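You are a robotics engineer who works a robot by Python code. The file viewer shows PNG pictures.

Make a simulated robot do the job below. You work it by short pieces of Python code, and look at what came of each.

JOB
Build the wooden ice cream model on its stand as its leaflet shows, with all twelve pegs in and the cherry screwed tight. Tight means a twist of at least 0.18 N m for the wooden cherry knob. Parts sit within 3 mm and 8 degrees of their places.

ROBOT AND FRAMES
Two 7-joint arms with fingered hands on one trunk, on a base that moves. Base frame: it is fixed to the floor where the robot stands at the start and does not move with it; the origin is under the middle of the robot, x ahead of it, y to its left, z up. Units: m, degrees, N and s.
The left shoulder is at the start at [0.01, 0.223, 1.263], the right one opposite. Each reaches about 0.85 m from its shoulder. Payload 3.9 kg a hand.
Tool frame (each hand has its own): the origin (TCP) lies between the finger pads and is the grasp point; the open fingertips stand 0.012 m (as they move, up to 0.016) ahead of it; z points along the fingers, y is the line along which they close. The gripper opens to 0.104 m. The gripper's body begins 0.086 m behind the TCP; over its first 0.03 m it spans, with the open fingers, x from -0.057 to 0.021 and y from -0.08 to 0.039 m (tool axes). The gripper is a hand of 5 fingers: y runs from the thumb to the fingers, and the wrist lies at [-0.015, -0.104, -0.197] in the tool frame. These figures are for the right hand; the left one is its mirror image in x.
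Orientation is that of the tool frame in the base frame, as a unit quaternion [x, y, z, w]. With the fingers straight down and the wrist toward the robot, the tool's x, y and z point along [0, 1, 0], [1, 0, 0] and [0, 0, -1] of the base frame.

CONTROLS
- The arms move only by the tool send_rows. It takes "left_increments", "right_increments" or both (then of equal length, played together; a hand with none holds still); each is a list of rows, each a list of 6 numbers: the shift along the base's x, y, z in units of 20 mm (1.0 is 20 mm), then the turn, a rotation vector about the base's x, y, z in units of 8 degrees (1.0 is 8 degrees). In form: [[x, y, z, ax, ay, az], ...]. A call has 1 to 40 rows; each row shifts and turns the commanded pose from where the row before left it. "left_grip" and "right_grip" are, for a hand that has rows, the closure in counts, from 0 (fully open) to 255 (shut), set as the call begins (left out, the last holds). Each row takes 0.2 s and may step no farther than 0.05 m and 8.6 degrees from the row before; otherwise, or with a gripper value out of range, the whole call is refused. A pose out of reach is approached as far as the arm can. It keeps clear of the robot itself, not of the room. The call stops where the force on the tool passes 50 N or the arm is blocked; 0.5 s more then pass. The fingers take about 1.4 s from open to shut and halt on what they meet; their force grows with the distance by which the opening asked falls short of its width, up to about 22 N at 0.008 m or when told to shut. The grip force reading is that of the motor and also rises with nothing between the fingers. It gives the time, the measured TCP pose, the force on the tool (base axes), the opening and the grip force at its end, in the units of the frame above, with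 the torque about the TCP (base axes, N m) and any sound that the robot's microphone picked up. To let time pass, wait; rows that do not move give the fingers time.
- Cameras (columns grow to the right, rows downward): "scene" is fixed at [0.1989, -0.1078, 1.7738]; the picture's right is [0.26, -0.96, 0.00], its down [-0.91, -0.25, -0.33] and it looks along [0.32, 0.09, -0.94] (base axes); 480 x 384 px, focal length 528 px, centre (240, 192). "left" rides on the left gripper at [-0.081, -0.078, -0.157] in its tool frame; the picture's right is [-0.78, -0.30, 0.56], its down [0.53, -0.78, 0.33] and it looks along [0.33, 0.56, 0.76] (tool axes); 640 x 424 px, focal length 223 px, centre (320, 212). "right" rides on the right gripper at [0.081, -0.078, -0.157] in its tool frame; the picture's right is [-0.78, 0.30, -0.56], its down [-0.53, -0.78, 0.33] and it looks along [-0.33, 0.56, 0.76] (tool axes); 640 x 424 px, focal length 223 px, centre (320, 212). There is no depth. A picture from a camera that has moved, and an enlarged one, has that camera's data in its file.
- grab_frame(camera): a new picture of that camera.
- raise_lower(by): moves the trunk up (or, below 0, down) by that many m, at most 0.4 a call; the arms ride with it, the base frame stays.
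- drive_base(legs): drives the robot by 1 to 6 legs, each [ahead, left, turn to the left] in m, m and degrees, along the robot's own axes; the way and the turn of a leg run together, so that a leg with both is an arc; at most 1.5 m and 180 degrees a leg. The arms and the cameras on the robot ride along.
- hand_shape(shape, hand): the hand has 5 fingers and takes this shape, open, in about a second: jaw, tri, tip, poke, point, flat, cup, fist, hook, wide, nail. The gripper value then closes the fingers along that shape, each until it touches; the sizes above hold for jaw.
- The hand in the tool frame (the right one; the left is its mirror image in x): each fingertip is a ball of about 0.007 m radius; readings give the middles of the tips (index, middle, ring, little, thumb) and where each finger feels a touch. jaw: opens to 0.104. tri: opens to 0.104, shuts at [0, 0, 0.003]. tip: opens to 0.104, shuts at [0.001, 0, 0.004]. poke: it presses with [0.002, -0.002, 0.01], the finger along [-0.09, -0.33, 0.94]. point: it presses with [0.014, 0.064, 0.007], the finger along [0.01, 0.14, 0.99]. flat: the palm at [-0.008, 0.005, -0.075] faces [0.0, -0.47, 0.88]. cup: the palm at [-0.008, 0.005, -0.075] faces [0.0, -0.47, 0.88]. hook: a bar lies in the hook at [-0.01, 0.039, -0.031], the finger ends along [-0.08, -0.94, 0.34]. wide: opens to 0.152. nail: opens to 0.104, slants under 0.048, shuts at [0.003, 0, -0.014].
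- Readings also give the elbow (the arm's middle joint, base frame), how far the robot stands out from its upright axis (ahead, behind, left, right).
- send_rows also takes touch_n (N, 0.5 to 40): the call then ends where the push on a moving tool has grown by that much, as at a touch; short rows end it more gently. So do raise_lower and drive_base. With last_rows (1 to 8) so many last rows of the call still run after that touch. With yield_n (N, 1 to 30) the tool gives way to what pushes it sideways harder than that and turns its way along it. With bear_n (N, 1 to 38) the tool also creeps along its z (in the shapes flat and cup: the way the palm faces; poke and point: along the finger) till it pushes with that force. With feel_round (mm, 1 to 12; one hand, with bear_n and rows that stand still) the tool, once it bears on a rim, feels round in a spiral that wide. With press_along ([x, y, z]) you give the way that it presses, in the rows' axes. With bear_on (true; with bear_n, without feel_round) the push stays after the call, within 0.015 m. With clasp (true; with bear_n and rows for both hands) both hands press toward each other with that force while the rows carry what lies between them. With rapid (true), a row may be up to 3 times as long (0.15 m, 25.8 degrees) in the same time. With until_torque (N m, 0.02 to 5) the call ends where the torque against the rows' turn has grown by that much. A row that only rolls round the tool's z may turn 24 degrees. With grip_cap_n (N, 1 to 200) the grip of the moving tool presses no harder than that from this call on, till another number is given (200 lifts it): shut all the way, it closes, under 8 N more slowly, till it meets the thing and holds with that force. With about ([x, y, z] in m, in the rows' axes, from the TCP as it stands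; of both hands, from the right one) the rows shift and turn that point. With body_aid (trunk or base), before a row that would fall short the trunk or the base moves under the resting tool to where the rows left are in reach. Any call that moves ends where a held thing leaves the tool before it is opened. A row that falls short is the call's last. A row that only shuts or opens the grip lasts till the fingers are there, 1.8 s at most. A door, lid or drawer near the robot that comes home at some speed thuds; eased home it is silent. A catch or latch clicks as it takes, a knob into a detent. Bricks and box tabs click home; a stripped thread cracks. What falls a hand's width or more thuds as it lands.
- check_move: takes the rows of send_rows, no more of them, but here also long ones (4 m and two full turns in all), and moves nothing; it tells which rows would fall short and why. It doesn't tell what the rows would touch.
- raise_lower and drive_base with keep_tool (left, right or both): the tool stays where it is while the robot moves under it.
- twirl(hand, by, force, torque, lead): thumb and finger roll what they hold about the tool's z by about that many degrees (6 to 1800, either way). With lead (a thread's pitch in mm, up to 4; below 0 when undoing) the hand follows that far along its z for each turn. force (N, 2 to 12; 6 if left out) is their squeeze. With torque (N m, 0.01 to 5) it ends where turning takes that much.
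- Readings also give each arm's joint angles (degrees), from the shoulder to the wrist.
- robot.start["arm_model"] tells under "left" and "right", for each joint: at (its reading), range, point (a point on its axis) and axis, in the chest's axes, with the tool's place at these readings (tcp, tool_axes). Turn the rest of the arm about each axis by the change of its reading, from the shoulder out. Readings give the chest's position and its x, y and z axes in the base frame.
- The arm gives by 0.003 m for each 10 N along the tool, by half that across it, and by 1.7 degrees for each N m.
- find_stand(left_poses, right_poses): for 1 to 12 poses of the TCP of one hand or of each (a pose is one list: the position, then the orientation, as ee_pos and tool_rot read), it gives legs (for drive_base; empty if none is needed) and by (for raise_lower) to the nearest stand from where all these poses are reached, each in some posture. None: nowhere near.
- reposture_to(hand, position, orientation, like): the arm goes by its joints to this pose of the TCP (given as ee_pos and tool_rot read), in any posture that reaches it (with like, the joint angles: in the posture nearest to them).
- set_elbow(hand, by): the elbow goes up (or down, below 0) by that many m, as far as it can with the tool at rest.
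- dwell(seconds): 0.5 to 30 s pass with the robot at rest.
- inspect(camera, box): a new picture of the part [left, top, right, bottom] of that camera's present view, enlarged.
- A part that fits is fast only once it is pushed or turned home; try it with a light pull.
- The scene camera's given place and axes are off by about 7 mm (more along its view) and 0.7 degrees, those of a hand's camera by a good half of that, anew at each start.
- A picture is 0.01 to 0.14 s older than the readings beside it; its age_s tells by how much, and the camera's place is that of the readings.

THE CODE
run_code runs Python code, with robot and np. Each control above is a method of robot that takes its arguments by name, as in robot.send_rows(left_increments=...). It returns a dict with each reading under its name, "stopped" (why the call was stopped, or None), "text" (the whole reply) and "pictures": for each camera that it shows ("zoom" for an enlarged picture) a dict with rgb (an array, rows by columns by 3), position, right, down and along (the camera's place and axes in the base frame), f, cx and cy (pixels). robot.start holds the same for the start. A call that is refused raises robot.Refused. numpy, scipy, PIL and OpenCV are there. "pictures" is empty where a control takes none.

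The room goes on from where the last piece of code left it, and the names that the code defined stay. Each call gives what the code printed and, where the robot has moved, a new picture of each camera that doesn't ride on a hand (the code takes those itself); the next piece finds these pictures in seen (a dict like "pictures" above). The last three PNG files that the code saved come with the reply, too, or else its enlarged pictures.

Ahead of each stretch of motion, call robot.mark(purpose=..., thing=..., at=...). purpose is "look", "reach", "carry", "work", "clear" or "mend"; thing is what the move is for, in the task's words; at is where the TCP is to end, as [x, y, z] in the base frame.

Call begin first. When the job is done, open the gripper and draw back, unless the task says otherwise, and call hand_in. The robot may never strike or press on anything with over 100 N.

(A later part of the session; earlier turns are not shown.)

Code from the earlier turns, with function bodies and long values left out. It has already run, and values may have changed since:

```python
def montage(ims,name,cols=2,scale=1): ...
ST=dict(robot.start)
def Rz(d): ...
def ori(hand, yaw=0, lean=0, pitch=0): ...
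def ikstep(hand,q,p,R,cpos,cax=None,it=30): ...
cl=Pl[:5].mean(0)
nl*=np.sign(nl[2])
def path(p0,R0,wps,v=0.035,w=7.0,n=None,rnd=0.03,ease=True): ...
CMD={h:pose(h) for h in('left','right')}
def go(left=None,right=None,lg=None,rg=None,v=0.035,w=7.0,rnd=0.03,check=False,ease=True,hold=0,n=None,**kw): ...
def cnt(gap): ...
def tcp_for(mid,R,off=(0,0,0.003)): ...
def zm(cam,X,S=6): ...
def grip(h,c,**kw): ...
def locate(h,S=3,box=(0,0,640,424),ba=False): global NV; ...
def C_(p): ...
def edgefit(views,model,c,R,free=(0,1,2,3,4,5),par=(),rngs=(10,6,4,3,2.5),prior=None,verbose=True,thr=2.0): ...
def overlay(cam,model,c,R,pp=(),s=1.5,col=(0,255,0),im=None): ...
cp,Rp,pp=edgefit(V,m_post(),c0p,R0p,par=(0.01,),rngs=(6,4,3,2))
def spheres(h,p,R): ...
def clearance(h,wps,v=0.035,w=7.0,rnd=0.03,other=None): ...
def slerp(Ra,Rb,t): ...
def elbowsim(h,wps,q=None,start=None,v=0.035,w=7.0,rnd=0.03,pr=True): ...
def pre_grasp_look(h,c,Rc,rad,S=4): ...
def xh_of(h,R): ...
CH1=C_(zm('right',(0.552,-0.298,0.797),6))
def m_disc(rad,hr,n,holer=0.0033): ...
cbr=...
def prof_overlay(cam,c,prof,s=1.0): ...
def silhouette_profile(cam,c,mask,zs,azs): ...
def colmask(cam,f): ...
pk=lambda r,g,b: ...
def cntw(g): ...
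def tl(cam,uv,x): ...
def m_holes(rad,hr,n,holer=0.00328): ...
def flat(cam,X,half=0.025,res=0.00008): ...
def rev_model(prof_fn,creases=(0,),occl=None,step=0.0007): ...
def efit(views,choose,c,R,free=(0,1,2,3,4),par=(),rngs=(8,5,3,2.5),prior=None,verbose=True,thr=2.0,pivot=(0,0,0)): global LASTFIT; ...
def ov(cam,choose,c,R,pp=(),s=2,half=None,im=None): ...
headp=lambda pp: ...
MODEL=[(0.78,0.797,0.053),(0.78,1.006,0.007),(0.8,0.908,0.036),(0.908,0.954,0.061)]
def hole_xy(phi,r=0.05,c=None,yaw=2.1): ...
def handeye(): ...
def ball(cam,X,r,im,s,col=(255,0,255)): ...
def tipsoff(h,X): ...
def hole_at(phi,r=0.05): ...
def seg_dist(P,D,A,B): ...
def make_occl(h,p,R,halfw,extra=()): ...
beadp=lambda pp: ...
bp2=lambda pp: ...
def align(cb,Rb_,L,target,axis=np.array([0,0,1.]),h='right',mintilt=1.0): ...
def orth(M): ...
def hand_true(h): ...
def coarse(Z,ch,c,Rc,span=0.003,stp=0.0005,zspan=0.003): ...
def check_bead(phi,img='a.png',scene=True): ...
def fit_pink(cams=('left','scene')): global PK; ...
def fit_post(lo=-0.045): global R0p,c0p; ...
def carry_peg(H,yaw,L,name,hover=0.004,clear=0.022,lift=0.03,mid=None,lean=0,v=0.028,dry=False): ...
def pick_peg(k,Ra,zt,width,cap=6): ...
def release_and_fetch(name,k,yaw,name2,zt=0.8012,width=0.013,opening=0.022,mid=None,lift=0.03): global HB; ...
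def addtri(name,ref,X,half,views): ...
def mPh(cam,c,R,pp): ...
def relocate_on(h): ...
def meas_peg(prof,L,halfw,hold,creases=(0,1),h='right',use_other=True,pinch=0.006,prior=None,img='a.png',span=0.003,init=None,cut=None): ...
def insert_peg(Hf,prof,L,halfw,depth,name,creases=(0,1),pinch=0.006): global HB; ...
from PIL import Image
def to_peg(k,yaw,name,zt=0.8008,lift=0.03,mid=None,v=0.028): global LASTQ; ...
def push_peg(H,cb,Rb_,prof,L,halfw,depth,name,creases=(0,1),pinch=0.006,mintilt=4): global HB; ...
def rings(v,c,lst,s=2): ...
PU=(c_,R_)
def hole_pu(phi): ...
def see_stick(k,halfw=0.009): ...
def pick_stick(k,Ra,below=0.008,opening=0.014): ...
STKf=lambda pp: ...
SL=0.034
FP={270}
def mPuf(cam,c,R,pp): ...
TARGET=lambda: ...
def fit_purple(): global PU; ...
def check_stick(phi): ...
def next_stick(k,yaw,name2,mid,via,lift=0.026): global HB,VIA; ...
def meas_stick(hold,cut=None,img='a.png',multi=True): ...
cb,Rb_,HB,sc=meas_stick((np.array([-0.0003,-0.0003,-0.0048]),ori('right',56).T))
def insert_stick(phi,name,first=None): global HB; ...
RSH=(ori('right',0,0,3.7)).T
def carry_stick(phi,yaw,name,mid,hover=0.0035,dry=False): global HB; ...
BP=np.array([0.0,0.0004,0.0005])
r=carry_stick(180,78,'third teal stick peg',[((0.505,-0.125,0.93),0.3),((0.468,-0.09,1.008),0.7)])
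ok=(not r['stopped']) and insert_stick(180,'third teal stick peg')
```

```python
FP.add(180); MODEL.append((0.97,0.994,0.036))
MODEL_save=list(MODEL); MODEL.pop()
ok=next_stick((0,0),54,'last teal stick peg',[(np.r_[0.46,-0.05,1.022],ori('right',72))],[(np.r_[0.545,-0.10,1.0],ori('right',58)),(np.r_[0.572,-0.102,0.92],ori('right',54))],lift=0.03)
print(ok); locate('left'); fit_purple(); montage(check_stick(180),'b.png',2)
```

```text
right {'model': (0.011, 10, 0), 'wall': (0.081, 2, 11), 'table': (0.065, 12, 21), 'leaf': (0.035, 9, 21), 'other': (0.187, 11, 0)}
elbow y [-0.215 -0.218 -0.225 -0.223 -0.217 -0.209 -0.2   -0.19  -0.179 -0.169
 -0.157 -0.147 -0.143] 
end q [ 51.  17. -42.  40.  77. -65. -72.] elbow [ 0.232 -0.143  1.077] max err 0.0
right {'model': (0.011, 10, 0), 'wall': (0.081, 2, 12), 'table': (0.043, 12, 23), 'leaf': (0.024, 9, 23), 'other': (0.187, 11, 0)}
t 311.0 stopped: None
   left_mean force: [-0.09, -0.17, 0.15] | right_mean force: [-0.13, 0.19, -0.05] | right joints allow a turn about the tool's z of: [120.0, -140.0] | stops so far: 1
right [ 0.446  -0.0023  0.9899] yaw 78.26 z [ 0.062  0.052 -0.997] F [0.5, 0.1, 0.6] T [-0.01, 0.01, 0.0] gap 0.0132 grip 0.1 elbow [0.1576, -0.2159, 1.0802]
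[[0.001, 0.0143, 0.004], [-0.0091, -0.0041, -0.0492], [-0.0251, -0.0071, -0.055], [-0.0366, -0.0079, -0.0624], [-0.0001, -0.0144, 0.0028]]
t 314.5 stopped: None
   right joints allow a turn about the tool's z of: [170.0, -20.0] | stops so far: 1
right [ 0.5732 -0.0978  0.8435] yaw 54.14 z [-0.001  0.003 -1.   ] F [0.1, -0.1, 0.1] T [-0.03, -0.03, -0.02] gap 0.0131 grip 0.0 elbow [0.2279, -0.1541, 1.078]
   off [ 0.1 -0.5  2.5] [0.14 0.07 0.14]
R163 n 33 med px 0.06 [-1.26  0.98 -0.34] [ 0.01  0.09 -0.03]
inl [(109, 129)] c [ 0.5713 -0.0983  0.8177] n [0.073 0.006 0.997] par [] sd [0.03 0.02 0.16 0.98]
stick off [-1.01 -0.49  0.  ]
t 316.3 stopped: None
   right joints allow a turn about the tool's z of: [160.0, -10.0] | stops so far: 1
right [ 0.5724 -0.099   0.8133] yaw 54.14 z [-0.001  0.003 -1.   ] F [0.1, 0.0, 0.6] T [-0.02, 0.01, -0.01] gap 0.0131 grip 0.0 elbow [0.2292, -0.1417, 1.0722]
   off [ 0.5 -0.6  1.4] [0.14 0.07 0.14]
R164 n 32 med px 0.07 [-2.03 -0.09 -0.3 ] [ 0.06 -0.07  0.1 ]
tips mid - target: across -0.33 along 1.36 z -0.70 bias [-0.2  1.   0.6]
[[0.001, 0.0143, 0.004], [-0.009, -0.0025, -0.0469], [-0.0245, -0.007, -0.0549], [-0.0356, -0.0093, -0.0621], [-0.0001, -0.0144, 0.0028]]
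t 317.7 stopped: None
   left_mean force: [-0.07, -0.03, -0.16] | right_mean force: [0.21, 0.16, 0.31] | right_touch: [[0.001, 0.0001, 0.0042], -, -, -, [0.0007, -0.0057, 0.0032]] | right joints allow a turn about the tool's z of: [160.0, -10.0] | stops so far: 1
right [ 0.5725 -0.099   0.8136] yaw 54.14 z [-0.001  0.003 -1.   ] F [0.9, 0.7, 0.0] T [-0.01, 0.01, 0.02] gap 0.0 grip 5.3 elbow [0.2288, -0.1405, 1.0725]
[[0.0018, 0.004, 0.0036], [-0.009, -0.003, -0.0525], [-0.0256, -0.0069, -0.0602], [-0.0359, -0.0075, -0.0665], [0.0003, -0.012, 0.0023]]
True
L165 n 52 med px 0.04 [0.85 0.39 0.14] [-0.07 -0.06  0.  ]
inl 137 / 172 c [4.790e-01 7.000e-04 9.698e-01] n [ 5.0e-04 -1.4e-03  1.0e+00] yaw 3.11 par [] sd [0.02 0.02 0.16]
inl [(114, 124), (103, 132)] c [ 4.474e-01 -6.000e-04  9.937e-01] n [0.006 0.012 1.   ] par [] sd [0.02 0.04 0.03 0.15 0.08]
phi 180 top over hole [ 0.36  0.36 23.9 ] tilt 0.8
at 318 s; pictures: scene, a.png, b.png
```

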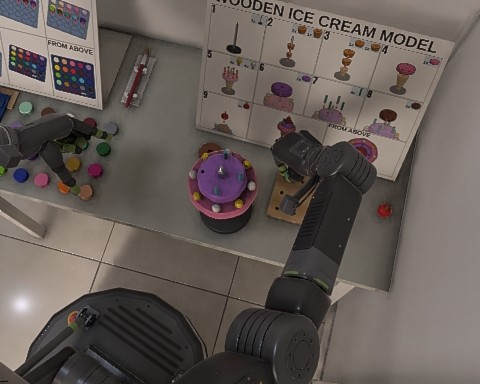

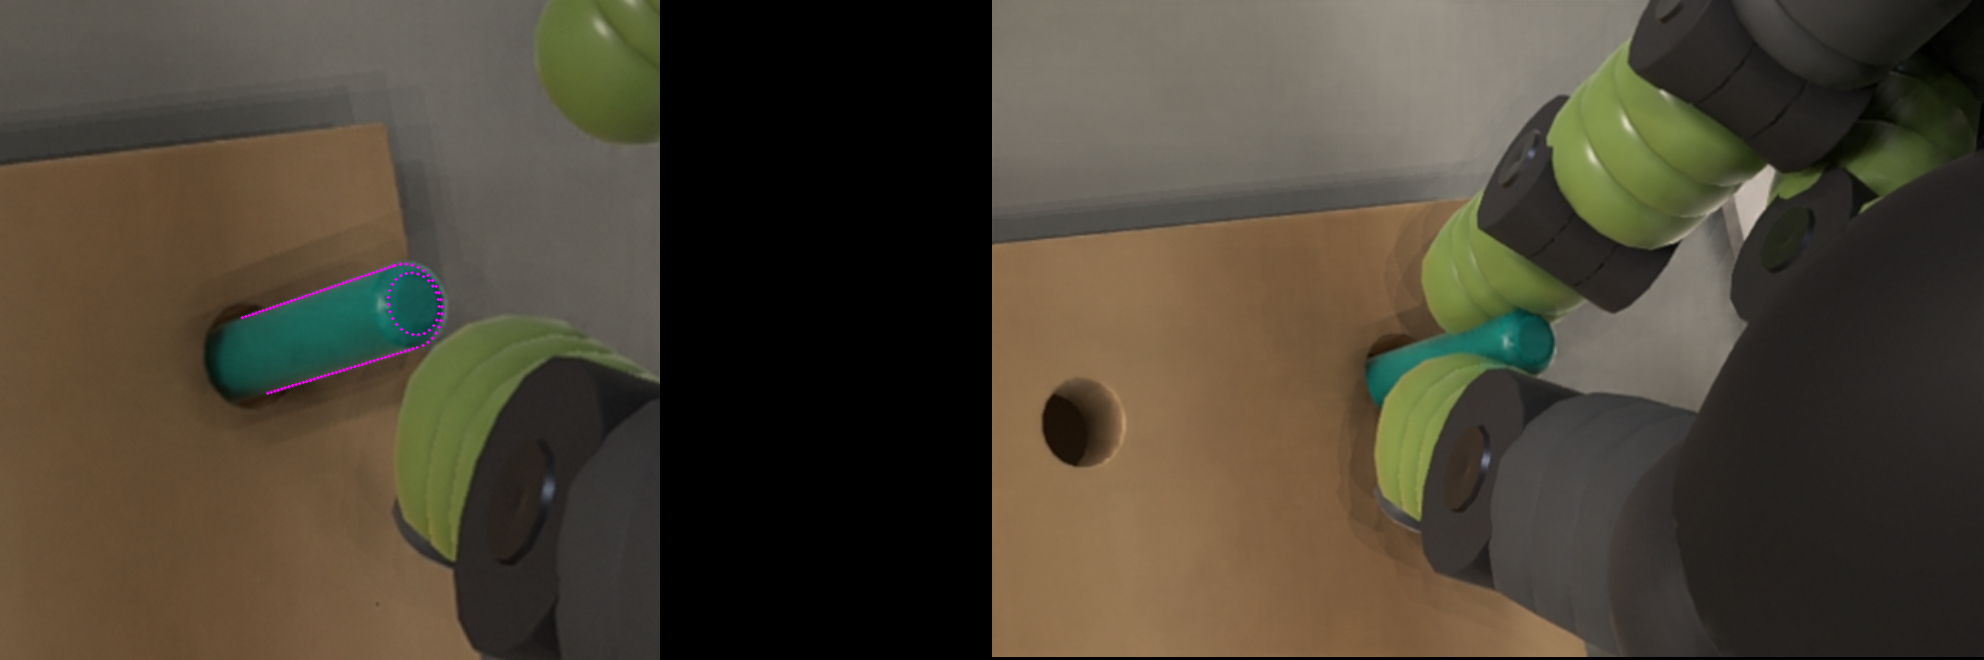

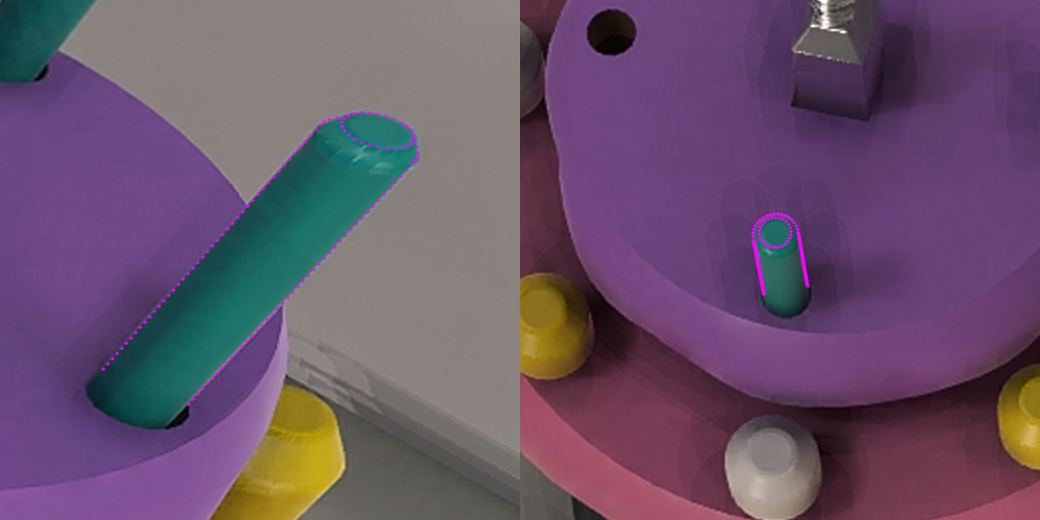

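```python
H=hole_pu(90); Rb=ori('right',30,0,2.5); t=np.array([0.0006,-0.0025,HB[0][2]])
ph=H+[0,0,SL+0.0035]-Rb@t-BP; p0,Ra=CMD['right']
w=[(p0+[0,0,0.045],Ra),(np.r_[0.57,-0.098,0.95],Ra),(np.r_[0.545,-0.045,1.045],slerp(Ra,Rb,0.5)),(np.r_[0.492,0.027,1.05],Rb),(ph+[0,0,0.025],Rb),(ph,Rb)]
m=clearance('right',w+[(ph-[0,0,0.014],Rb)],rnd=0.012); elbowsim('right',w,rnd=0.012); assert m>0.004
HB=(t,ori('right',0,0,2.5).T)
robot.mark(purpose='carry',thing='last teal stick peg',at=(ph-[0,0,0.013]).tolist())
r=go(right=w,rnd=0.012,v=0.028,hold=1)
ok=(not r['stopped']) and insert_stick(90,'last teal stick peg'); print(ok)
```

```text
right {'model': (0.015, 12, 25), 'wall': (0.086, 2, 7), 'table': (0.044, 12, 0), 'leaf': (0.025, 9, 0), 'other': (0.128, 0, 25)}
elbow y [-0.145 -0.155 -0.166 -0.175 -0.183 -0.191 -0.197 -0.2   -0.203 -0.203
 -0.2   -0.197 -0.196 -0.196] 
end q [ 43.  30. -44. 112.  50. -78.   8.] elbow [ 0.167 -0.196  1.065] max err 0.0
t 321.3 stopped: None
   right_touch: [[0.0015, -0.0011, 0.0036], -, -, -, [0.0012, -0.0061, 0.0032]] | right joints allow a turn about the tool's z of: [70.0, -190.0] | stops so far: 1
right [0.4791 0.0328 1.0033] yaw 30.36 z [ 0.037  0.02  -0.999] F [1.0, -0.3, -1.2] T [-0.03, -0.02, -0.01] gap 0.0 grip 4.4 elbow [0.1661, -0.2007, 1.0693]
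   off [-0.8 -0.3  1.5] [-0.1   0.04  0.35]
R166 n 18 med px 0.04 [-0.47  1.73  0.45] [-0.   -0.07 -0.02]
L167 n 53 med px 0.03 [0.87 0.33 0.11] [-0.07 -0.06  0.01]
score 0.68 [(83, 121), (92, 136)] n [-0.01   0.003  1.   ] in hand [ 0.44 -3.4  -5.57] bias [-0.8  0.1  0.3]
tip - hole [-1.18 -1.04  3.64] tilt 0.6
doubtful
False
at 321 s; pictures: scene, a.png
```

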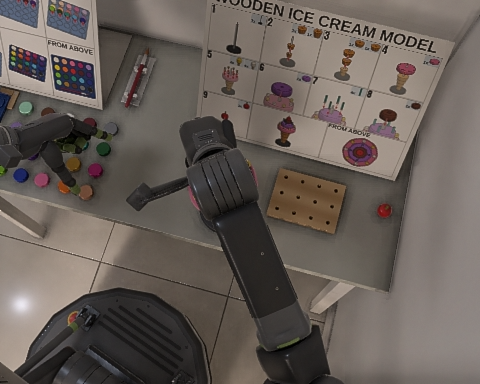

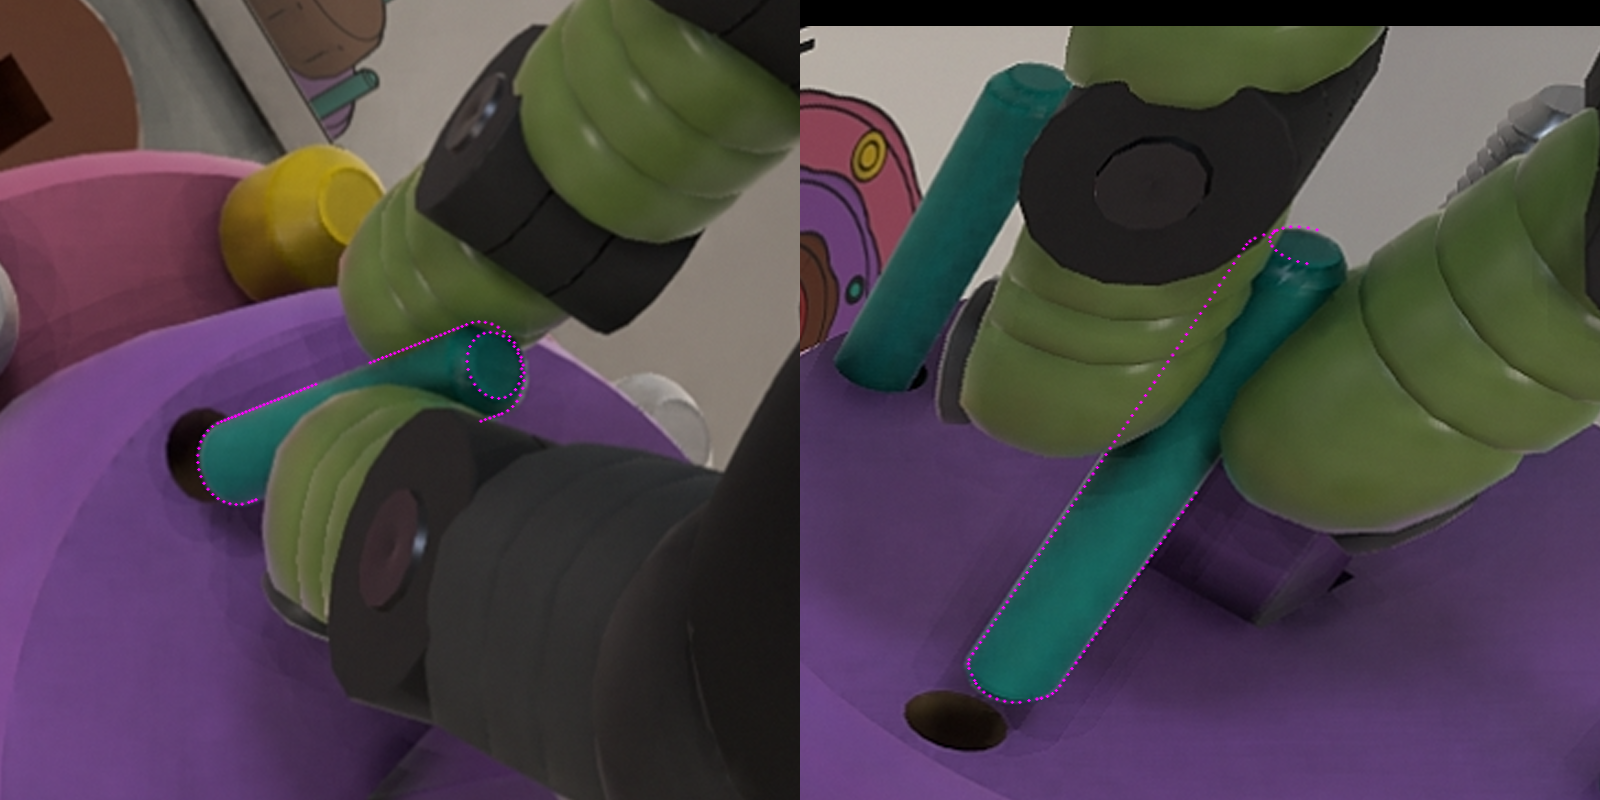

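```python
p,R=hand_true('right'); cb=p+R@HB[0]; Rb_=R@HB[1]
ok=insert_stick(90,'last teal stick peg',first=(cb,Rb_,HB,0.8)); print(ok)
```

```text
tip - hole [-1.18 -1.04  3.64] tilt 0.6
t 323.1 stopped: None
   right_touch: [[0.0009, -0.0001, 0.0038], -, -, -, [0.0012, -0.0058, 0.0043]] | right joints allow a turn about the tool's z of: [70.0, -190.0] | stops so far: 1
right [0.4815 0.0336 0.9903] yaw 30.36 z [ 0.037  0.02  -0.999] F [-0.3, -0.1, 0.9] T [0.0, 0.0, -0.03] gap 0.0 grip 5.0 elbow [0.1657, -0.1963, 1.064]
   off [ 0.4 -0.6  1.8] [-0.1   0.04  0.35]
R168 n 15 med px 0.06 [-1.51  0.09  0.96] [-0.02 -0.1  -0.01]
L169 n 51 med px 0.04 [0.75 0.32 0.17] [-0.06 -0.05  0.02]
score 0.62 [(49, 69), (45, 83)] n [0.03  0.026 0.999] in hand [-0.16 -2.85 -4.89] bias [0.3 0.1 1.4]
tip - hole [ 0.6  -0.98 -9.1 ] tilt 2.3
True
at 323 s; pictures: scene, b.png
```

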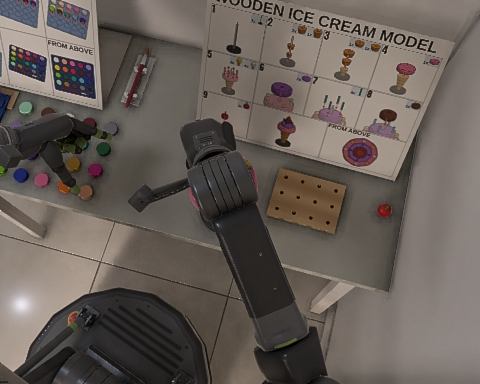

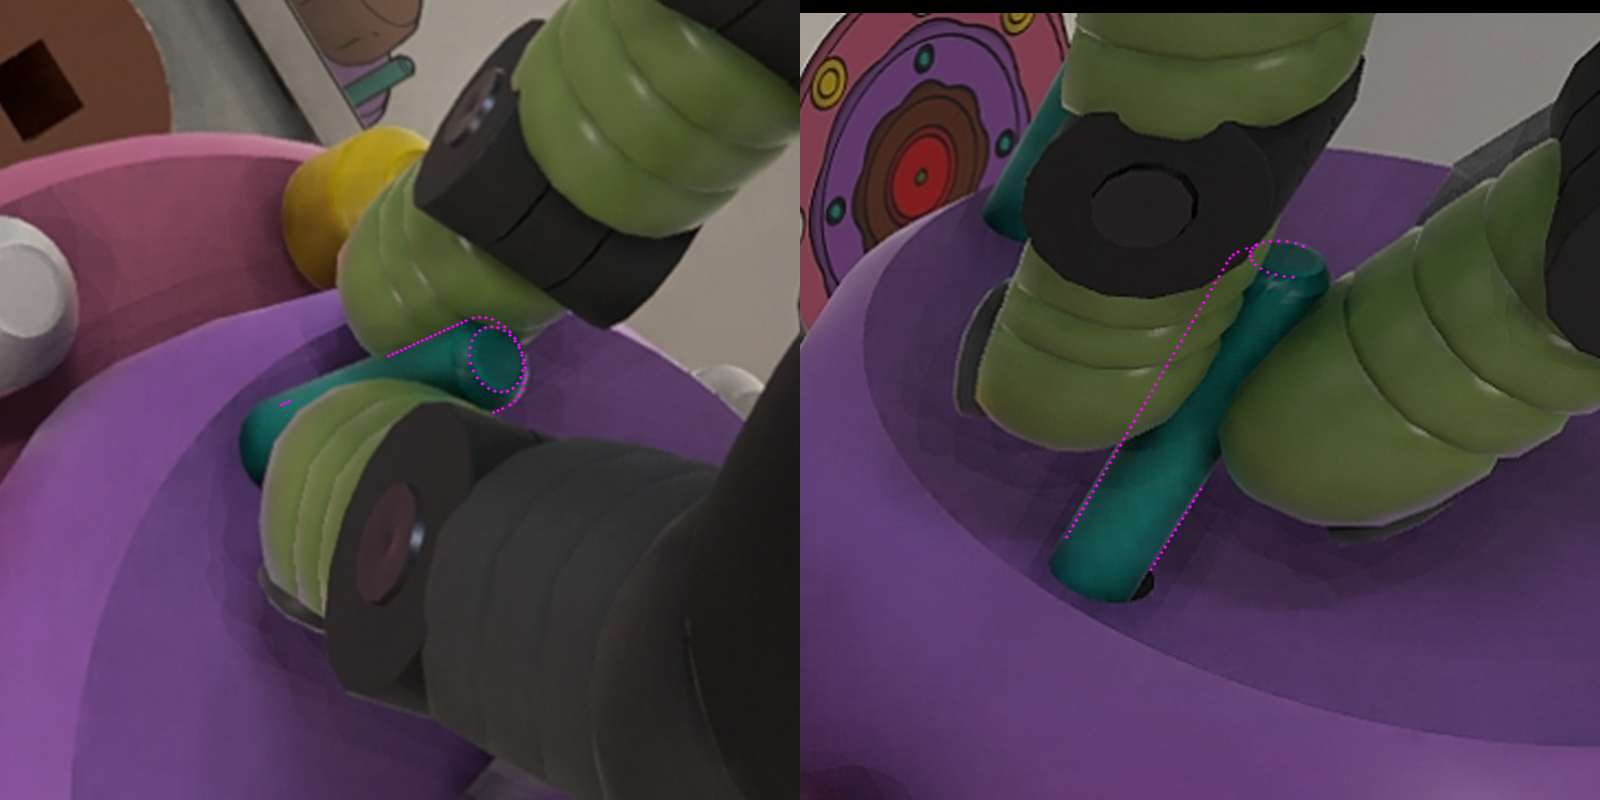

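```python
FP.add(90)
MODEL[:]=MODEL_save
def posecl(h,p,R,extra=None):
    S,r=spheres(h,p,R)
    if extra is not None:
        E=np.array(extra); S=np.r_[S,p+(E[:,:3]*([1,1,1] if h=='right' else [-1,1,1]))@R.T]; r=np.r_[r,E[:,3]]
    rad=np.linalg.norm(S[:,:2]-cp[:2],axis=1); d={}
    d['model']=np.min([np.hypot(np.maximum(rad-a,0),np.maximum(np.maximum(S[:,2]-z1,z0-S[:,2]),0))-r for z0,z1,a in MODEL],0)
    d['wall']=S[:,1]+0.342-r; d['table']=np.where(S[:,0]+r>0.40,S[:,2]-0.78-r,1)
    dl=np.maximum((S-cl)@nl,0); d['leaf']=np.sqrt(dl**2+np.maximum(S[:,1]-0.108,0)**2+np.maximum(S[:,2]-1.045,0)**2)-r
    return {k:(round(float(a.min()),3),int(a.argmin())) for k,a in d.items()}
ex=[(0,0.042,0.003,0.008),(0.002,0.05,-0.025,0.011),(0,-0.042,0.003,0.008),(0,-0.05,-0.025,0.012)]
for yaw in (-60,-52,-45,-37,-30):
    for lean in (10,15,20,25):
        R=ori('left',yaw,lean); p=tcp_for(cbr-[0,0,0.011],R); d=posecl('left',p,R,ex); print(yaw,lean,d['model'],d['leaf'])
print(type(CH1), cl, nl)
if isinstance(CH1,dict): Image.fromarray(CH1['rgb']).resize((1280,848)).save('a.png')
locate('left')
CHC=np.array([0.552,-0.298,0.795])
Image.fromarray(zm('scene',CHC,6)['rgb']).resize((960,768)).save('b.png')
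Image.fromarray(zm('scene',CHC,2)['rgb']).resize((960,768)).save('c.png')
```

```text
-60 10 (0.011, 0) (0.003, 9)
-60 15 (0.022, 0) (-0.002, 9)
-60 20 (0.033, 0) (-0.006, 9)
-60 25 (0.045, 0) (-0.011, 9)
-52 10 (-0.001, 0) (0.004, 9)
-52 15 (0.011, 0) (-0.0, 9)
-52 20 (0.023, 0) (-0.004, 9)
-52 25 (0.036, 0) (-0.009, 9)
-45 10 (-0.011, 0) (0.006, 9)
-45 15 (0.001, 0) (0.002, 9)
-45 20 (0.014, 0) (-0.002, 9)
-45 25 (0.028, 0) (-0.006, 9)
-37 10 (-0.019, 0) (0.005, 13)
-37 15 (-0.008, 0) (0.005, 9)
-37 20 (0.005, 0) (0.001, 9)
-37 25 (0.018, 0) (-0.003, 9)
-30 10 (-0.021, 0) (0.003, 13)
-30 15 (-0.015, 0) (0.003, 13)
-30 20 (-0.003, 0) (0.003, 13)
-30 25 (0.01, 0) (0.001, 9)
<class 'dict'> [ 0.63364491 -0.07146337  0.8088438 ] [-0.85964592  0.01341786  0.51071406]
L170 n 51 med px 0.04 [0.75 0.31 0.16] [-0.07 -0.06  0.02]
at 323 s; pictures: a.png, b.png, c.png
```

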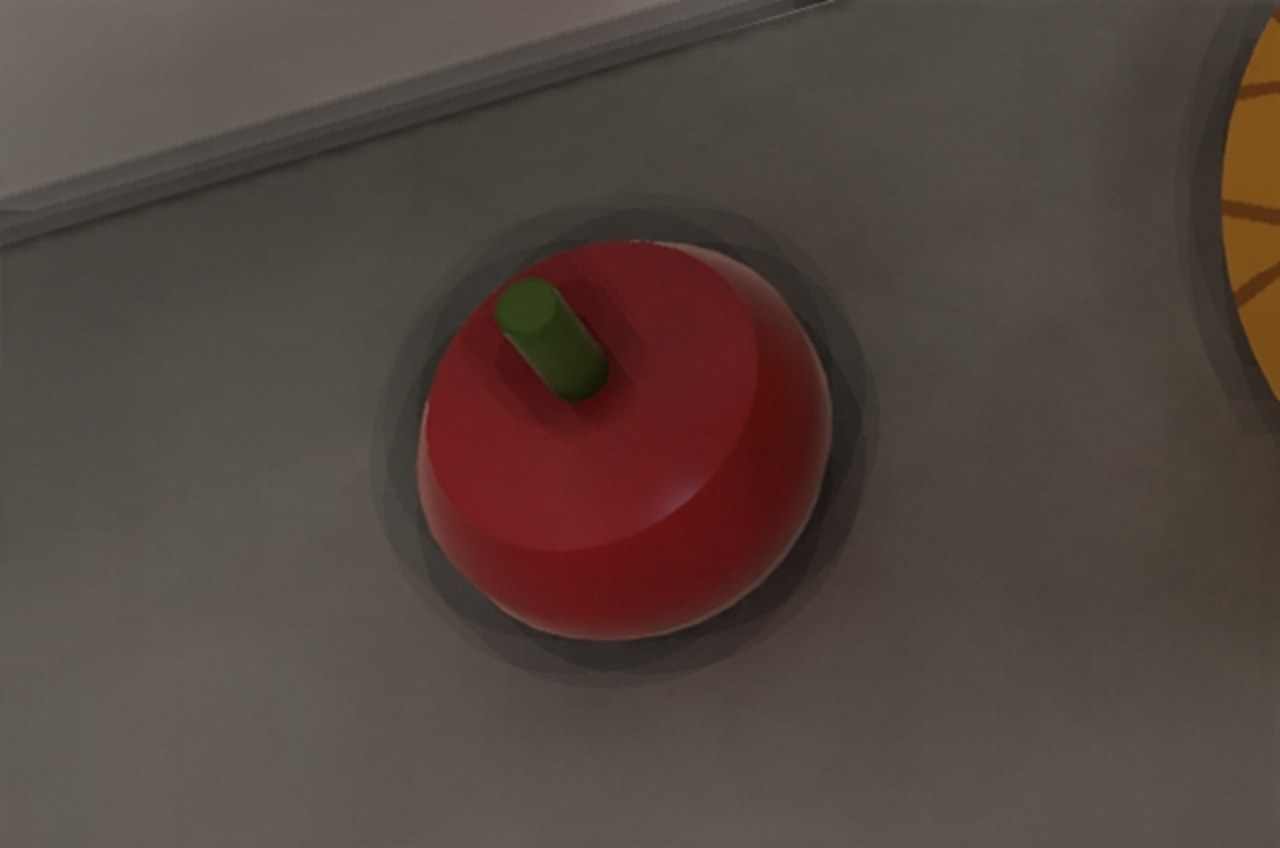

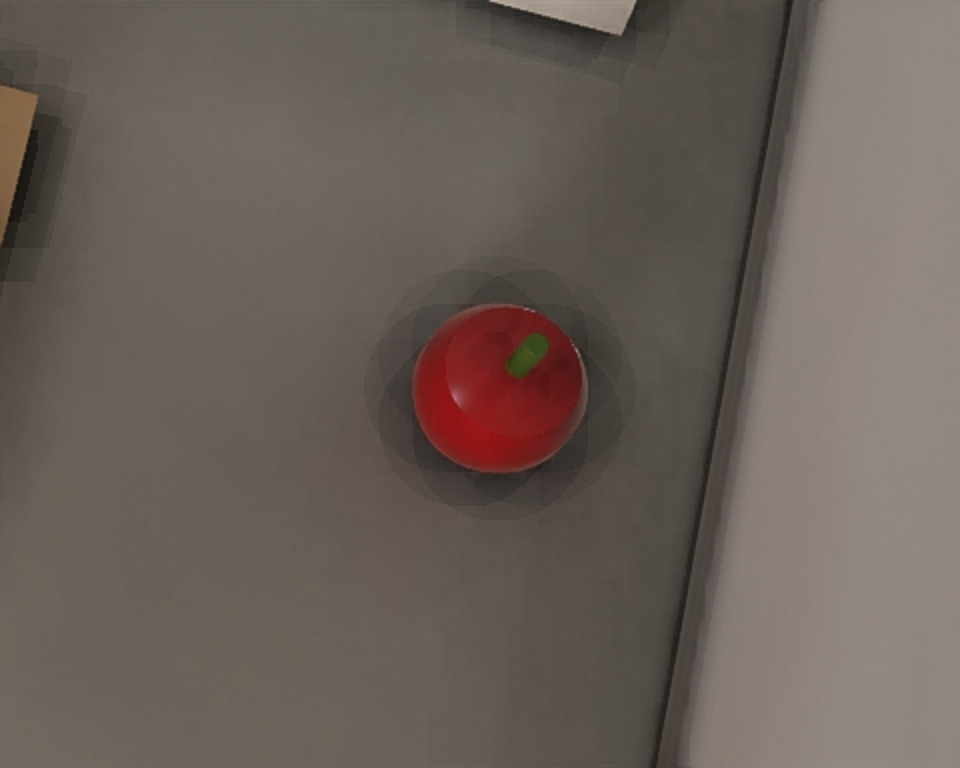

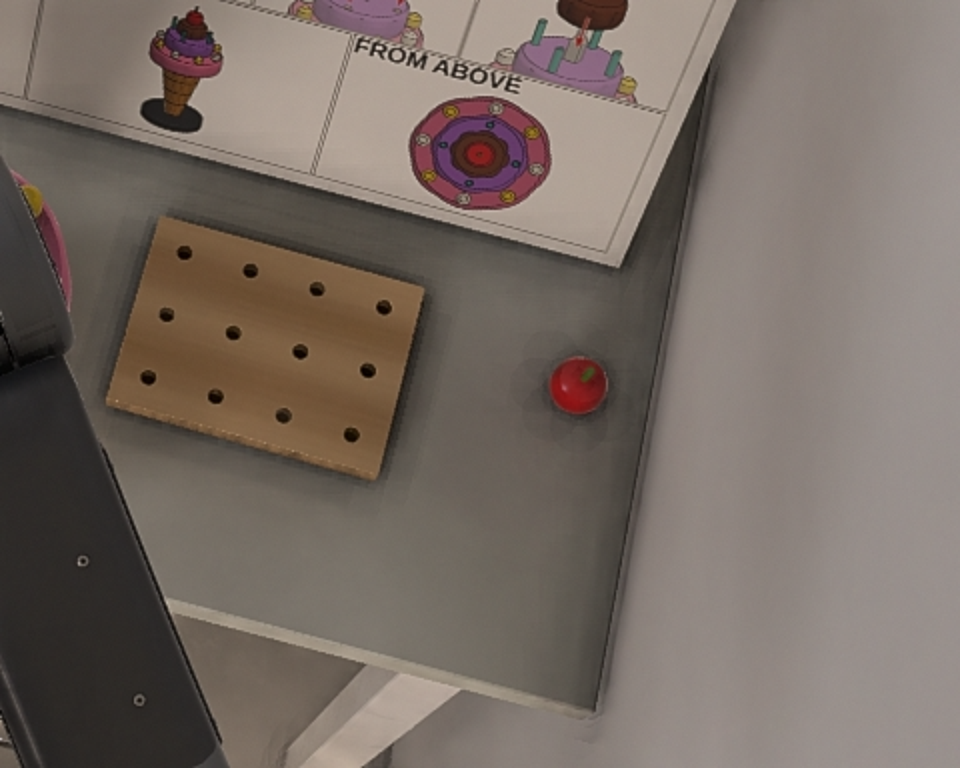

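```python
for yaw in (-140,-130,-120):
    for lean in (0,10,20):
        R=ori('left',yaw,lean); p=tcp_for(cbr-[0,0,0.011],R); d=posecl('left',p,R,ex); print(yaw,lean,d['model'],d['leaf'])
for yaw,lean in ((-125,10),(-58,11)):
    RaL=ori('left',yaw,lean); aL=tcp_for(cbr-[0,0,0.011],RaL)
    wl=[(np.r_[0.53,0.16,0.92],slerp(CMD['left'][1],RaL,0.6)),(aL+[0.003,0.02,0.07],RaL),(aL+[0,0,0.035],RaL),(aL,RaL)]
    clearance('left',wl); q=elbowsim('left',wl)
    RbL=ori('left',yaw+2.4,lean); hv=tcp_for(np.r_[cp[:2],1.04-0.011],RbL)
    elbowsim('left',[(aL+[0,0.03,0.1],RaL),(np.r_[0.54,0.07,1.04],RbL),(hv,RbL),(hv-[0,0,0.044],RbL)],q=q,start=(aL,RaL))
print('cherry')
exc=[(0,0.027,0.003,0.008),(0.002,0.037,-0.025,0.011),(0,-0.027,0.003,0.008)]
for yaw in (-120,-130,-140):
    for lean,pitch in ((0,0),(3,3),(5,5)):
        R=ori('right',yaw,lean,pitch); p=tcp_for([0.552,-0.298,0.793],R); d=posecl('right',p,R,exc); print(yaw,lean,pitch,d['wall'],d['leaf'],d['table'])
Rc_=ori('right',-130,3,3); pc_=tcp_for([0.552,-0.298,0.793],Rc_); p0,R0_=CMD['right']
wr=[(p0+[0,0,0.045],R0_),(np.r_[0.50,-0.10,1.03],ori('right',-10)),(np.r_[0.53,-0.19,0.93],ori('right',-80)),(pc_+[0,0.03,0.06],Rc_),(pc_+[0,0,0.04],Rc_),(pc_,Rc_)]
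clearance('right',wr); q=elbowsim('right',wr)
r=go(right=wr,check=True,v=0.04,w=8)
```

```text
-140 0 (0.014, 13) (0.004, 2)
-140 10 (0.014, 13) (-0.019, 2)
-140 20 (0.014, 13) (-0.043, 2)
-130 0 (0.016, 13) (0.012, 15)
-130 10 (0.016, 13) (-0.013, 2)
-130 20 (0.016, 13) (-0.041, 2)
-120 0 (0.021, 13) (0.017, 15)
-120 10 (0.021, 13) (-0.001, 2)
-120 20 (0.021, 13) (-0.035, 2)
left {'model': (0.023, 11, 33), 'wall': (0.338, 7, 39), 'table': (0.026, 12, 39), 'leaf': (-0.008, 2, 39), 'other': (0.055, 6, 28)}
elbow y [0.63  0.628 0.623 0.614 0.602 0.586 0.567 0.547 0.527 0.507 0.486 0.463
 0.437 0.411 0.383 0.353 0.314 0.301 0.298 0.298 0.299] 
end q [  68.  -11. -142.    5.   -5.   76.   79.] elbow [0.427 0.299 1.156] max err 0.042
elbow y [0.299 0.299 0.301 0.279 0.276 0.271 0.265 0.26  0.251 0.238 0.225 0.218
 0.217 0.218] 
end q [  81.  -23. -140.    2.   -5.   90.   99.] elbow [0.386 0.218 1.205] max err 0.0481
left {'model': (0.01, 0, 21), 'wall': (0.36, 11, 21), 'table': (0.026, 12, 21), 'leaf': (0.002, 9, 21), 'other': (0.013, 0, 18)}
elbow y [0.626 0.614 0.595 0.571 0.543 0.506 0.459 0.408 0.372 0.357 0.352 0.351] 
end q [  84.    4. -145.   61.    7.    5.  124.] elbow [0.464 0.351 1.214] max err 0.0001
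elbow y [0.354 0.363 0.373 0.385 0.391 0.392 0.393 0.393 0.383 0.362 0.335 0.319
 0.315 0.315] 
end q [ 118.   -4. -147.   92.  -14.   -1.  172.] elbow [0.421 0.315 1.404] max err 0.0231
cherry
-120 0 0 (-0.003, 11) (0.014, 0) (0.005, 13)
-120 3 3 (-0.0, 11) (0.017, 0) (0.004, 15)
-120 5 5 (0.002, 11) (0.018, 0) (0.003, 15)
-130 0 0 (0.001, 11) (0.011, 0) (0.005, 13)
-130 3 3 (0.004, 11) (0.012, 0) (0.004, 15)
-130 5 5 (0.006, 11) (0.013, 0) (0.003, 15)
-140 0 0 (-0.001, 0) (0.011, 0) (0.005, 13)
-140 3 3 (0.009, 11) (0.011, 0) (0.004, 15)
-140 5 5 (0.011, 11) (0.01, 0) (0.003, 15)
right {'model': (0.005, 12, 0), 'wall': (0.004, 11, 54), 'table': (0.022, 12, 54), 'leaf': (0.012, 0, 54), 'other': (0.127, 0, 0)}
elbow y [-0.198 -0.2   -0.204 -0.21  -0.214 -0.218 -0.221 -0.222 -0.22  -0.215
 -0.209 -0.203 -0.196 -0.189 -0.181 -0.173 -0.165 -0.156 -0.148 -0.139
 -0.13  -0.12  -0.108 -0.093 -0.082 -0.089 -0.095 -0.096 -0.096] 
end q [ 65.   2. -34.   2.  -5. -81. 123.] elbow [ 0.282 -0.096  1.112] max err 0.0525
26 right hand would fall short: row 23, 24, 25, 26 (row 23: the arm is stretched; short by 0.021 m and 8.0 degrees; the last pose is in reach with the trunk moved by -0.2 m; with body_aid the robot looks for a place from which the rows are in reach)
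right fingertips at the last pose, as now bent (base frame): [[0.551, -0.302, 0.794], [0.547, -0.287, 0.854], [0.536, -0.273, 0.86], [0.528, -0.265, 0.864], [0.561, -0.289, 0.794]]
at 323 s; pictures: scene
```

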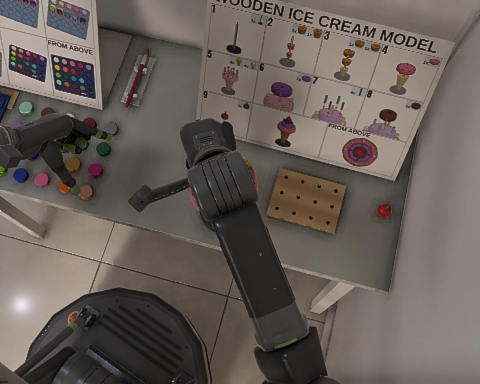

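```python
CHC=np.array([0.552,-0.298,0.793])
for yaw in (-60,-45,-30,-15,0):
    out=[]
    for lean in (-15,-20,-25,-30):
        R=ori('right',yaw,lean); p=tcp_for(CHC,R); d=posecl('right',p,R,exc); out.append((lean,d['wall'],d['leaf'][0]))
    print(yaw,out)
p0,R0_=CMD['right']
for yaw,lean in ((-10,-28),(-30,-26)):
    Rc_=ori('right',yaw,lean); pc_=tcp_for(CHC,Rc_)
    wr=[(p0+[0,0,0.045],R0_),(np.r_[0.50,-0.09,1.035],ori('right',20,-3)),(np.r_[0.535,-0.22,0.93],ori('right',yaw+8,lean+8)),(pc_+[0,0.015,0.07],Rc_),(pc_+[0,0.004,0.04],Rc_),(pc_,Rc_)]
    clearance('right',wr,rnd=0.012); q=elbowsim('right',wr,rnd=0.012)
    # over the post
    for y2 in (110,90,60,30,0,-20,-40):
        R=ori('right',y2,lean); p=tcp_for(np.r_[cp[:2],1.018],R)
        w=[(np.r_[0.52,-0.15,1.0],ori('right',(y2+yaw)/2,lean)),(p,R)]
        qq=np.array(q); 
        for pp_,RR_ in path(pc_,Rc_,w): qq,e,pts=ikstep('right',qq,pp_,RR_,np.array(ST['chest position']),ST['chest axes'])
        print('   ',y2,qq.round(0),round(float(e),4),'elbow',pts[3].round(3))
```

```text
-60 [(-15, (-0.002, 9), 0.038), (-20, (0.0, 9), 0.027), (-25, (0.003, 9), 0.013), (-30, (0.005, 9), -0.0)]
-45 [(-15, (-0.005, 9), 0.033), (-20, (-0.001, 9), 0.031), (-25, (0.003, 9), 0.029), (-30, (0.006, 9), 0.027)]
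-30 [(-15, (-0.005, 9), 0.03), (-20, (-0.0, 9), 0.028), (-25, (0.004, 9), 0.026), (-30, (0.009, 9), 0.025)]
-15 [(-15, (-0.002, 9), 0.028), (-20, (0.002, 9), 0.027), (-25, (0.007, 9), 0.026), (-30, (0.013, 9), 0.025)]
0 [(-15, (0.002, 9), 0.028), (-20, (0.007, 9), 0.028), (-25, (0.012, 9), 0.028), (-30, (0.017, 9), 0.027)]
right {'model': (0.005, 12, 0), 'wall': (0.012, 9, 30), 'table': (0.021, 12, 30), 'leaf': (0.026, 11, 30), 'other': (0.127, 0, 0)}
elbow y [-0.198 -0.199 -0.208 -0.219 -0.228 -0.236 -0.238 -0.238 -0.236 -0.232
 -0.227 -0.22  -0.212 -0.201 -0.194 -0.185 -0.181] 
end q [ 42.  28. -49.  56.  10. -48.  19.] elbow [ 0.171 -0.181  1.055] max err 0.0
    110 [ 59.  41. -57.  96. 103. -74. -93.] 0.0001 elbow [ 0.168 -0.247  1.142]
    90 [ 56.  45. -56. 107.  88. -62. -67.] 0.0001 elbow [ 0.145 -0.257  1.137]
    60 [ 51.  42. -55. 119.  54. -65. -23.] 0.0001 elbow [ 0.143 -0.245  1.113]
    30 [ 48.  31. -54. 122.  26. -88.   8.] 0.0001 elbow [ 0.177 -0.2    1.079]
    0 [  48.   18.  -56.  115.    8. -111.   27.] 0.0001 elbow [ 0.22  -0.139  1.062]
    -20 [  73.   19.  -83.  106.   32. -115.   66.] 0.0 elbow [ 0.277 -0.16   1.175]
    -40 [  86.   13.  -97.   95.   53. -115.   90.] 0.0 elbow [ 0.305 -0.133  1.242]
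right {'model': (0.005, 12, 0), 'wall': (0.005, 9, 33), 'table': (0.022, 12, 33), 'leaf': (0.026, 11, 33), 'other': (0.127, 0, 0)}
elbow y [-0.198 -0.199 -0.209 -0.22  -0.23  -0.237 -0.236 -0.234 -0.231 -0.226
 -0.22  -0.212 -0.203 -0.193 -0.18  -0.171 -0.161 -0.157] 
end q [ 48.  21. -51.  46.   5. -58.  38.] elbow [ 0.209 -0.157  1.065] max err 0.0
    110 [ 60.  40. -57.  95. 103. -75. -92.] 0.0001 elbow [ 0.174 -0.244  1.144]
    90 [ 57.  44. -57. 106.  89. -64. -67.] 0.0001 elbow [ 0.15  -0.255  1.139]
    60 [ 52.  42. -56. 118.  56. -65. -22.] 0.0001 elbow [ 0.146 -0.247  1.119]
    30 [ 50.  32. -56. 122.  29. -86.  10.] 0.0001 elbow [ 0.178 -0.207  1.088]
    0 [  50.   20.  -58.  116.   12. -109.   31.] 0.0001 elbow [ 0.221 -0.151  1.072]
    -20 [  71.   19.  -79.  107.   30. -115.   65.] 0.0 elbow [ 0.271 -0.162  1.164]
    -40 [  85.   14.  -95.   96.   52. -115.   90.] 0.0 elbow [ 0.301 -0.14   1.235]
at 323 s; pictures: none, as the robot has not moved
```

```python
p0,R0_=CMD['right']; Rc_=ori('right',0,-22); pc_=tcp_for(CHC,Rc_)
wr=[(p0+[0,0,0.05],R0_),(np.r_[0.51,-0.08,1.04],ori('right',20,-2)),(np.r_[0.542,-0.215,0.92],ori('right',4,-16)),(pc_+[0,0.018,0.075],Rc_),(pc_+[0,0.008,0.045],Rc_)]
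RaL=ori('left',-56,12); aL=tcp_for(cbr-[0,0,0.011],RaL); pL0,RL0=CMD['left']
wl=[(np.r_[0.52,0.18,0.935],slerp(RL0,RaL,0.45)),(aL+[0.0,0.025,0.085],RaL),(aL+[0,0,0.035],RaL)]
clearance('right',wr,rnd=0.012); elbowsim('right',wr,rnd=0.012); clearance('left',wl,rnd=0.012,other=wr[-1]); elbowsim('left',wl,rnd=0.012)
def both_clear(wl,wr,N=30):
    A=path(*CMD['left'],wl,0.028,7,N,0.012); B=path(*CMD['right'],wr,0.028,7,N,0.012); m=[]
    for a,b in zip(A,B):
        S1,r1=spheres('left',*a); S2,r2=spheres('right',*b); m.append((np.linalg.norm(S1[:,None]-S2[None],axis=2)-r1[:,None]-r2[None]).min())
    return round(min(m),3)
print('between hands',both_clear(wl,wr)); assert both_clear(wl,wr)>0.05
robot.mark(purpose='clear',thing='last teal stick peg',at=(p0+[0,0,0.05]).tolist())
grip('right',cnt(0.014))
robot.mark(purpose='reach',thing='brown scoop',at=aL.tolist())
r=go(left=wl,right=wr,rnd=0.012,v=0.028,hold=1,lg=cnt(0.068),rg=cnt(0.040))
d=pre_grasp_look('left',cbr,np.eye(3),0.0255); print(ST['left_fingertips'])
mBr=m_disc(0.021,0.0,0)
V=[C_(zm('left',cbr,4.5))]
cbr2,Rbr2,_=edgefit(V,mBr,cbr,Rz(0),free=(0,1,5),rngs=(6,4,3,2))
montage([overlay(V[0],mBr,cbr2,Rbr2)],'a.png',1)
Image.fromarray(robot.grab_frame(camera='left')['pictures']['left']['rgb']).resize((1280,848)).save('b.png')
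Image.fromarray(zm('scene',PU[0]+[0.02,0.02,0],3.5)['rgb']).resize((960,768)).save('c.png')
```

```text
right {'model': (0.005, 12, 0), 'wall': (0.017, 9, 28), 'table': (0.067, 12, 28), 'leaf': (0.052, 11, 28), 'other': (0.127, 0, 0)}
elbow y [-0.198 -0.199 -0.205 -0.215 -0.223 -0.229 -0.232 -0.233 -0.233 -0.232
 -0.229 -0.226 -0.223 -0.217 -0.213 -0.211] 
end q [ 42.  34. -45.  66.  27. -48.   2.] elbow [ 0.148 -0.211  1.068] max err 0.0
left {'model': (0.031, 0, 19), 'wall': (0.361, 11, 19), 'table': (0.061, 12, 19), 'leaf': (0.02, 9, 19), 'other': (0.194, 0, 19)}
elbow y [0.627 0.615 0.596 0.572 0.537 0.494 0.446 0.395 0.372 0.36  0.356] 
end q [  90.    5. -146.   67.    7.    4.  128.] elbow [0.468 0.356 1.249] max err 0.0002
between hands 0.125
t 324.7 stopped: None
   left_mean force: [-0.05, -0.25, 0.04] | right_mean force: [0.06, 0.0, 0.07] | right joints allow a turn about the tool's z of: [70.0, -190.0] | stops so far: 1
right [0.4815 0.0336 0.9904] yaw 30.36 z [ 0.037  0.02  -0.999] F [0.5, -0.1, 0.5] T [0.01, -0.01, 0.02] gap 0.0146 grip 0.0 elbow [0.1657, -0.1963, 1.064]
[[0.001, 0.0145, 0.004], [-0.0079, -0.0029, -0.0489], [-0.0247, -0.0066, -0.058], [-0.037, -0.0073, -0.064], [-0.0003, -0.0154, 0.0037]]
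t 331.4 stopped: None
   left joints allow a turn about the tool's z of: [50.0, -110.0] | right joints allow a turn about the tool's z of: [100.0, -60.0] | stops so far: 1
left [0.5784 0.0601 0.8346] yaw -55.99 z [-0.17  -0.11  -0.979] F [0.7, -0.3, -0.2] T [-0.01, -0.02, -0.04] gap 0.0713 grip 0.0 elbow [0.4255, 0.4416, 1.0807]
   off [-0.4 -0.7  1.4] [ 0.35 -0.13  0.  ]
right [ 0.5518 -0.2886  0.8403] yaw 0.48 z [ 0.002 -0.377 -0.926] F [0.7, 0.3, -0.3] T [-0.02, -0.02, 0.0] gap 0.0391 grip 0.1 elbow [0.1452, -0.2135, 1.0671]
   off [-0.2  0.3 -0.5] [-0.17  0.09  0.48]
L171 n 38 med px 0.04 [1.23 0.62 0.37] [-0.06 -0.07  0.01]
tips mid from top centre: across -2.0 along -2.7 z 23.4 bias [-3.   1.2  0.4]
[[0.0003, 0.0408, 0.0045], [0.0091, -0.004, -0.047], [0.0247, -0.0074, -0.0556], [0.0365, -0.0089, -0.062], [-0.0005, -0.0421, 0.0028]]
inl 92 / 100 c [0.5783 0.0604 0.8063] n [0. 0. 1.] yaw 0.03 par [] sd [0.02 0.02 0.77]
at 331 s; pictures: scene, a.png, b.png, c.png
```

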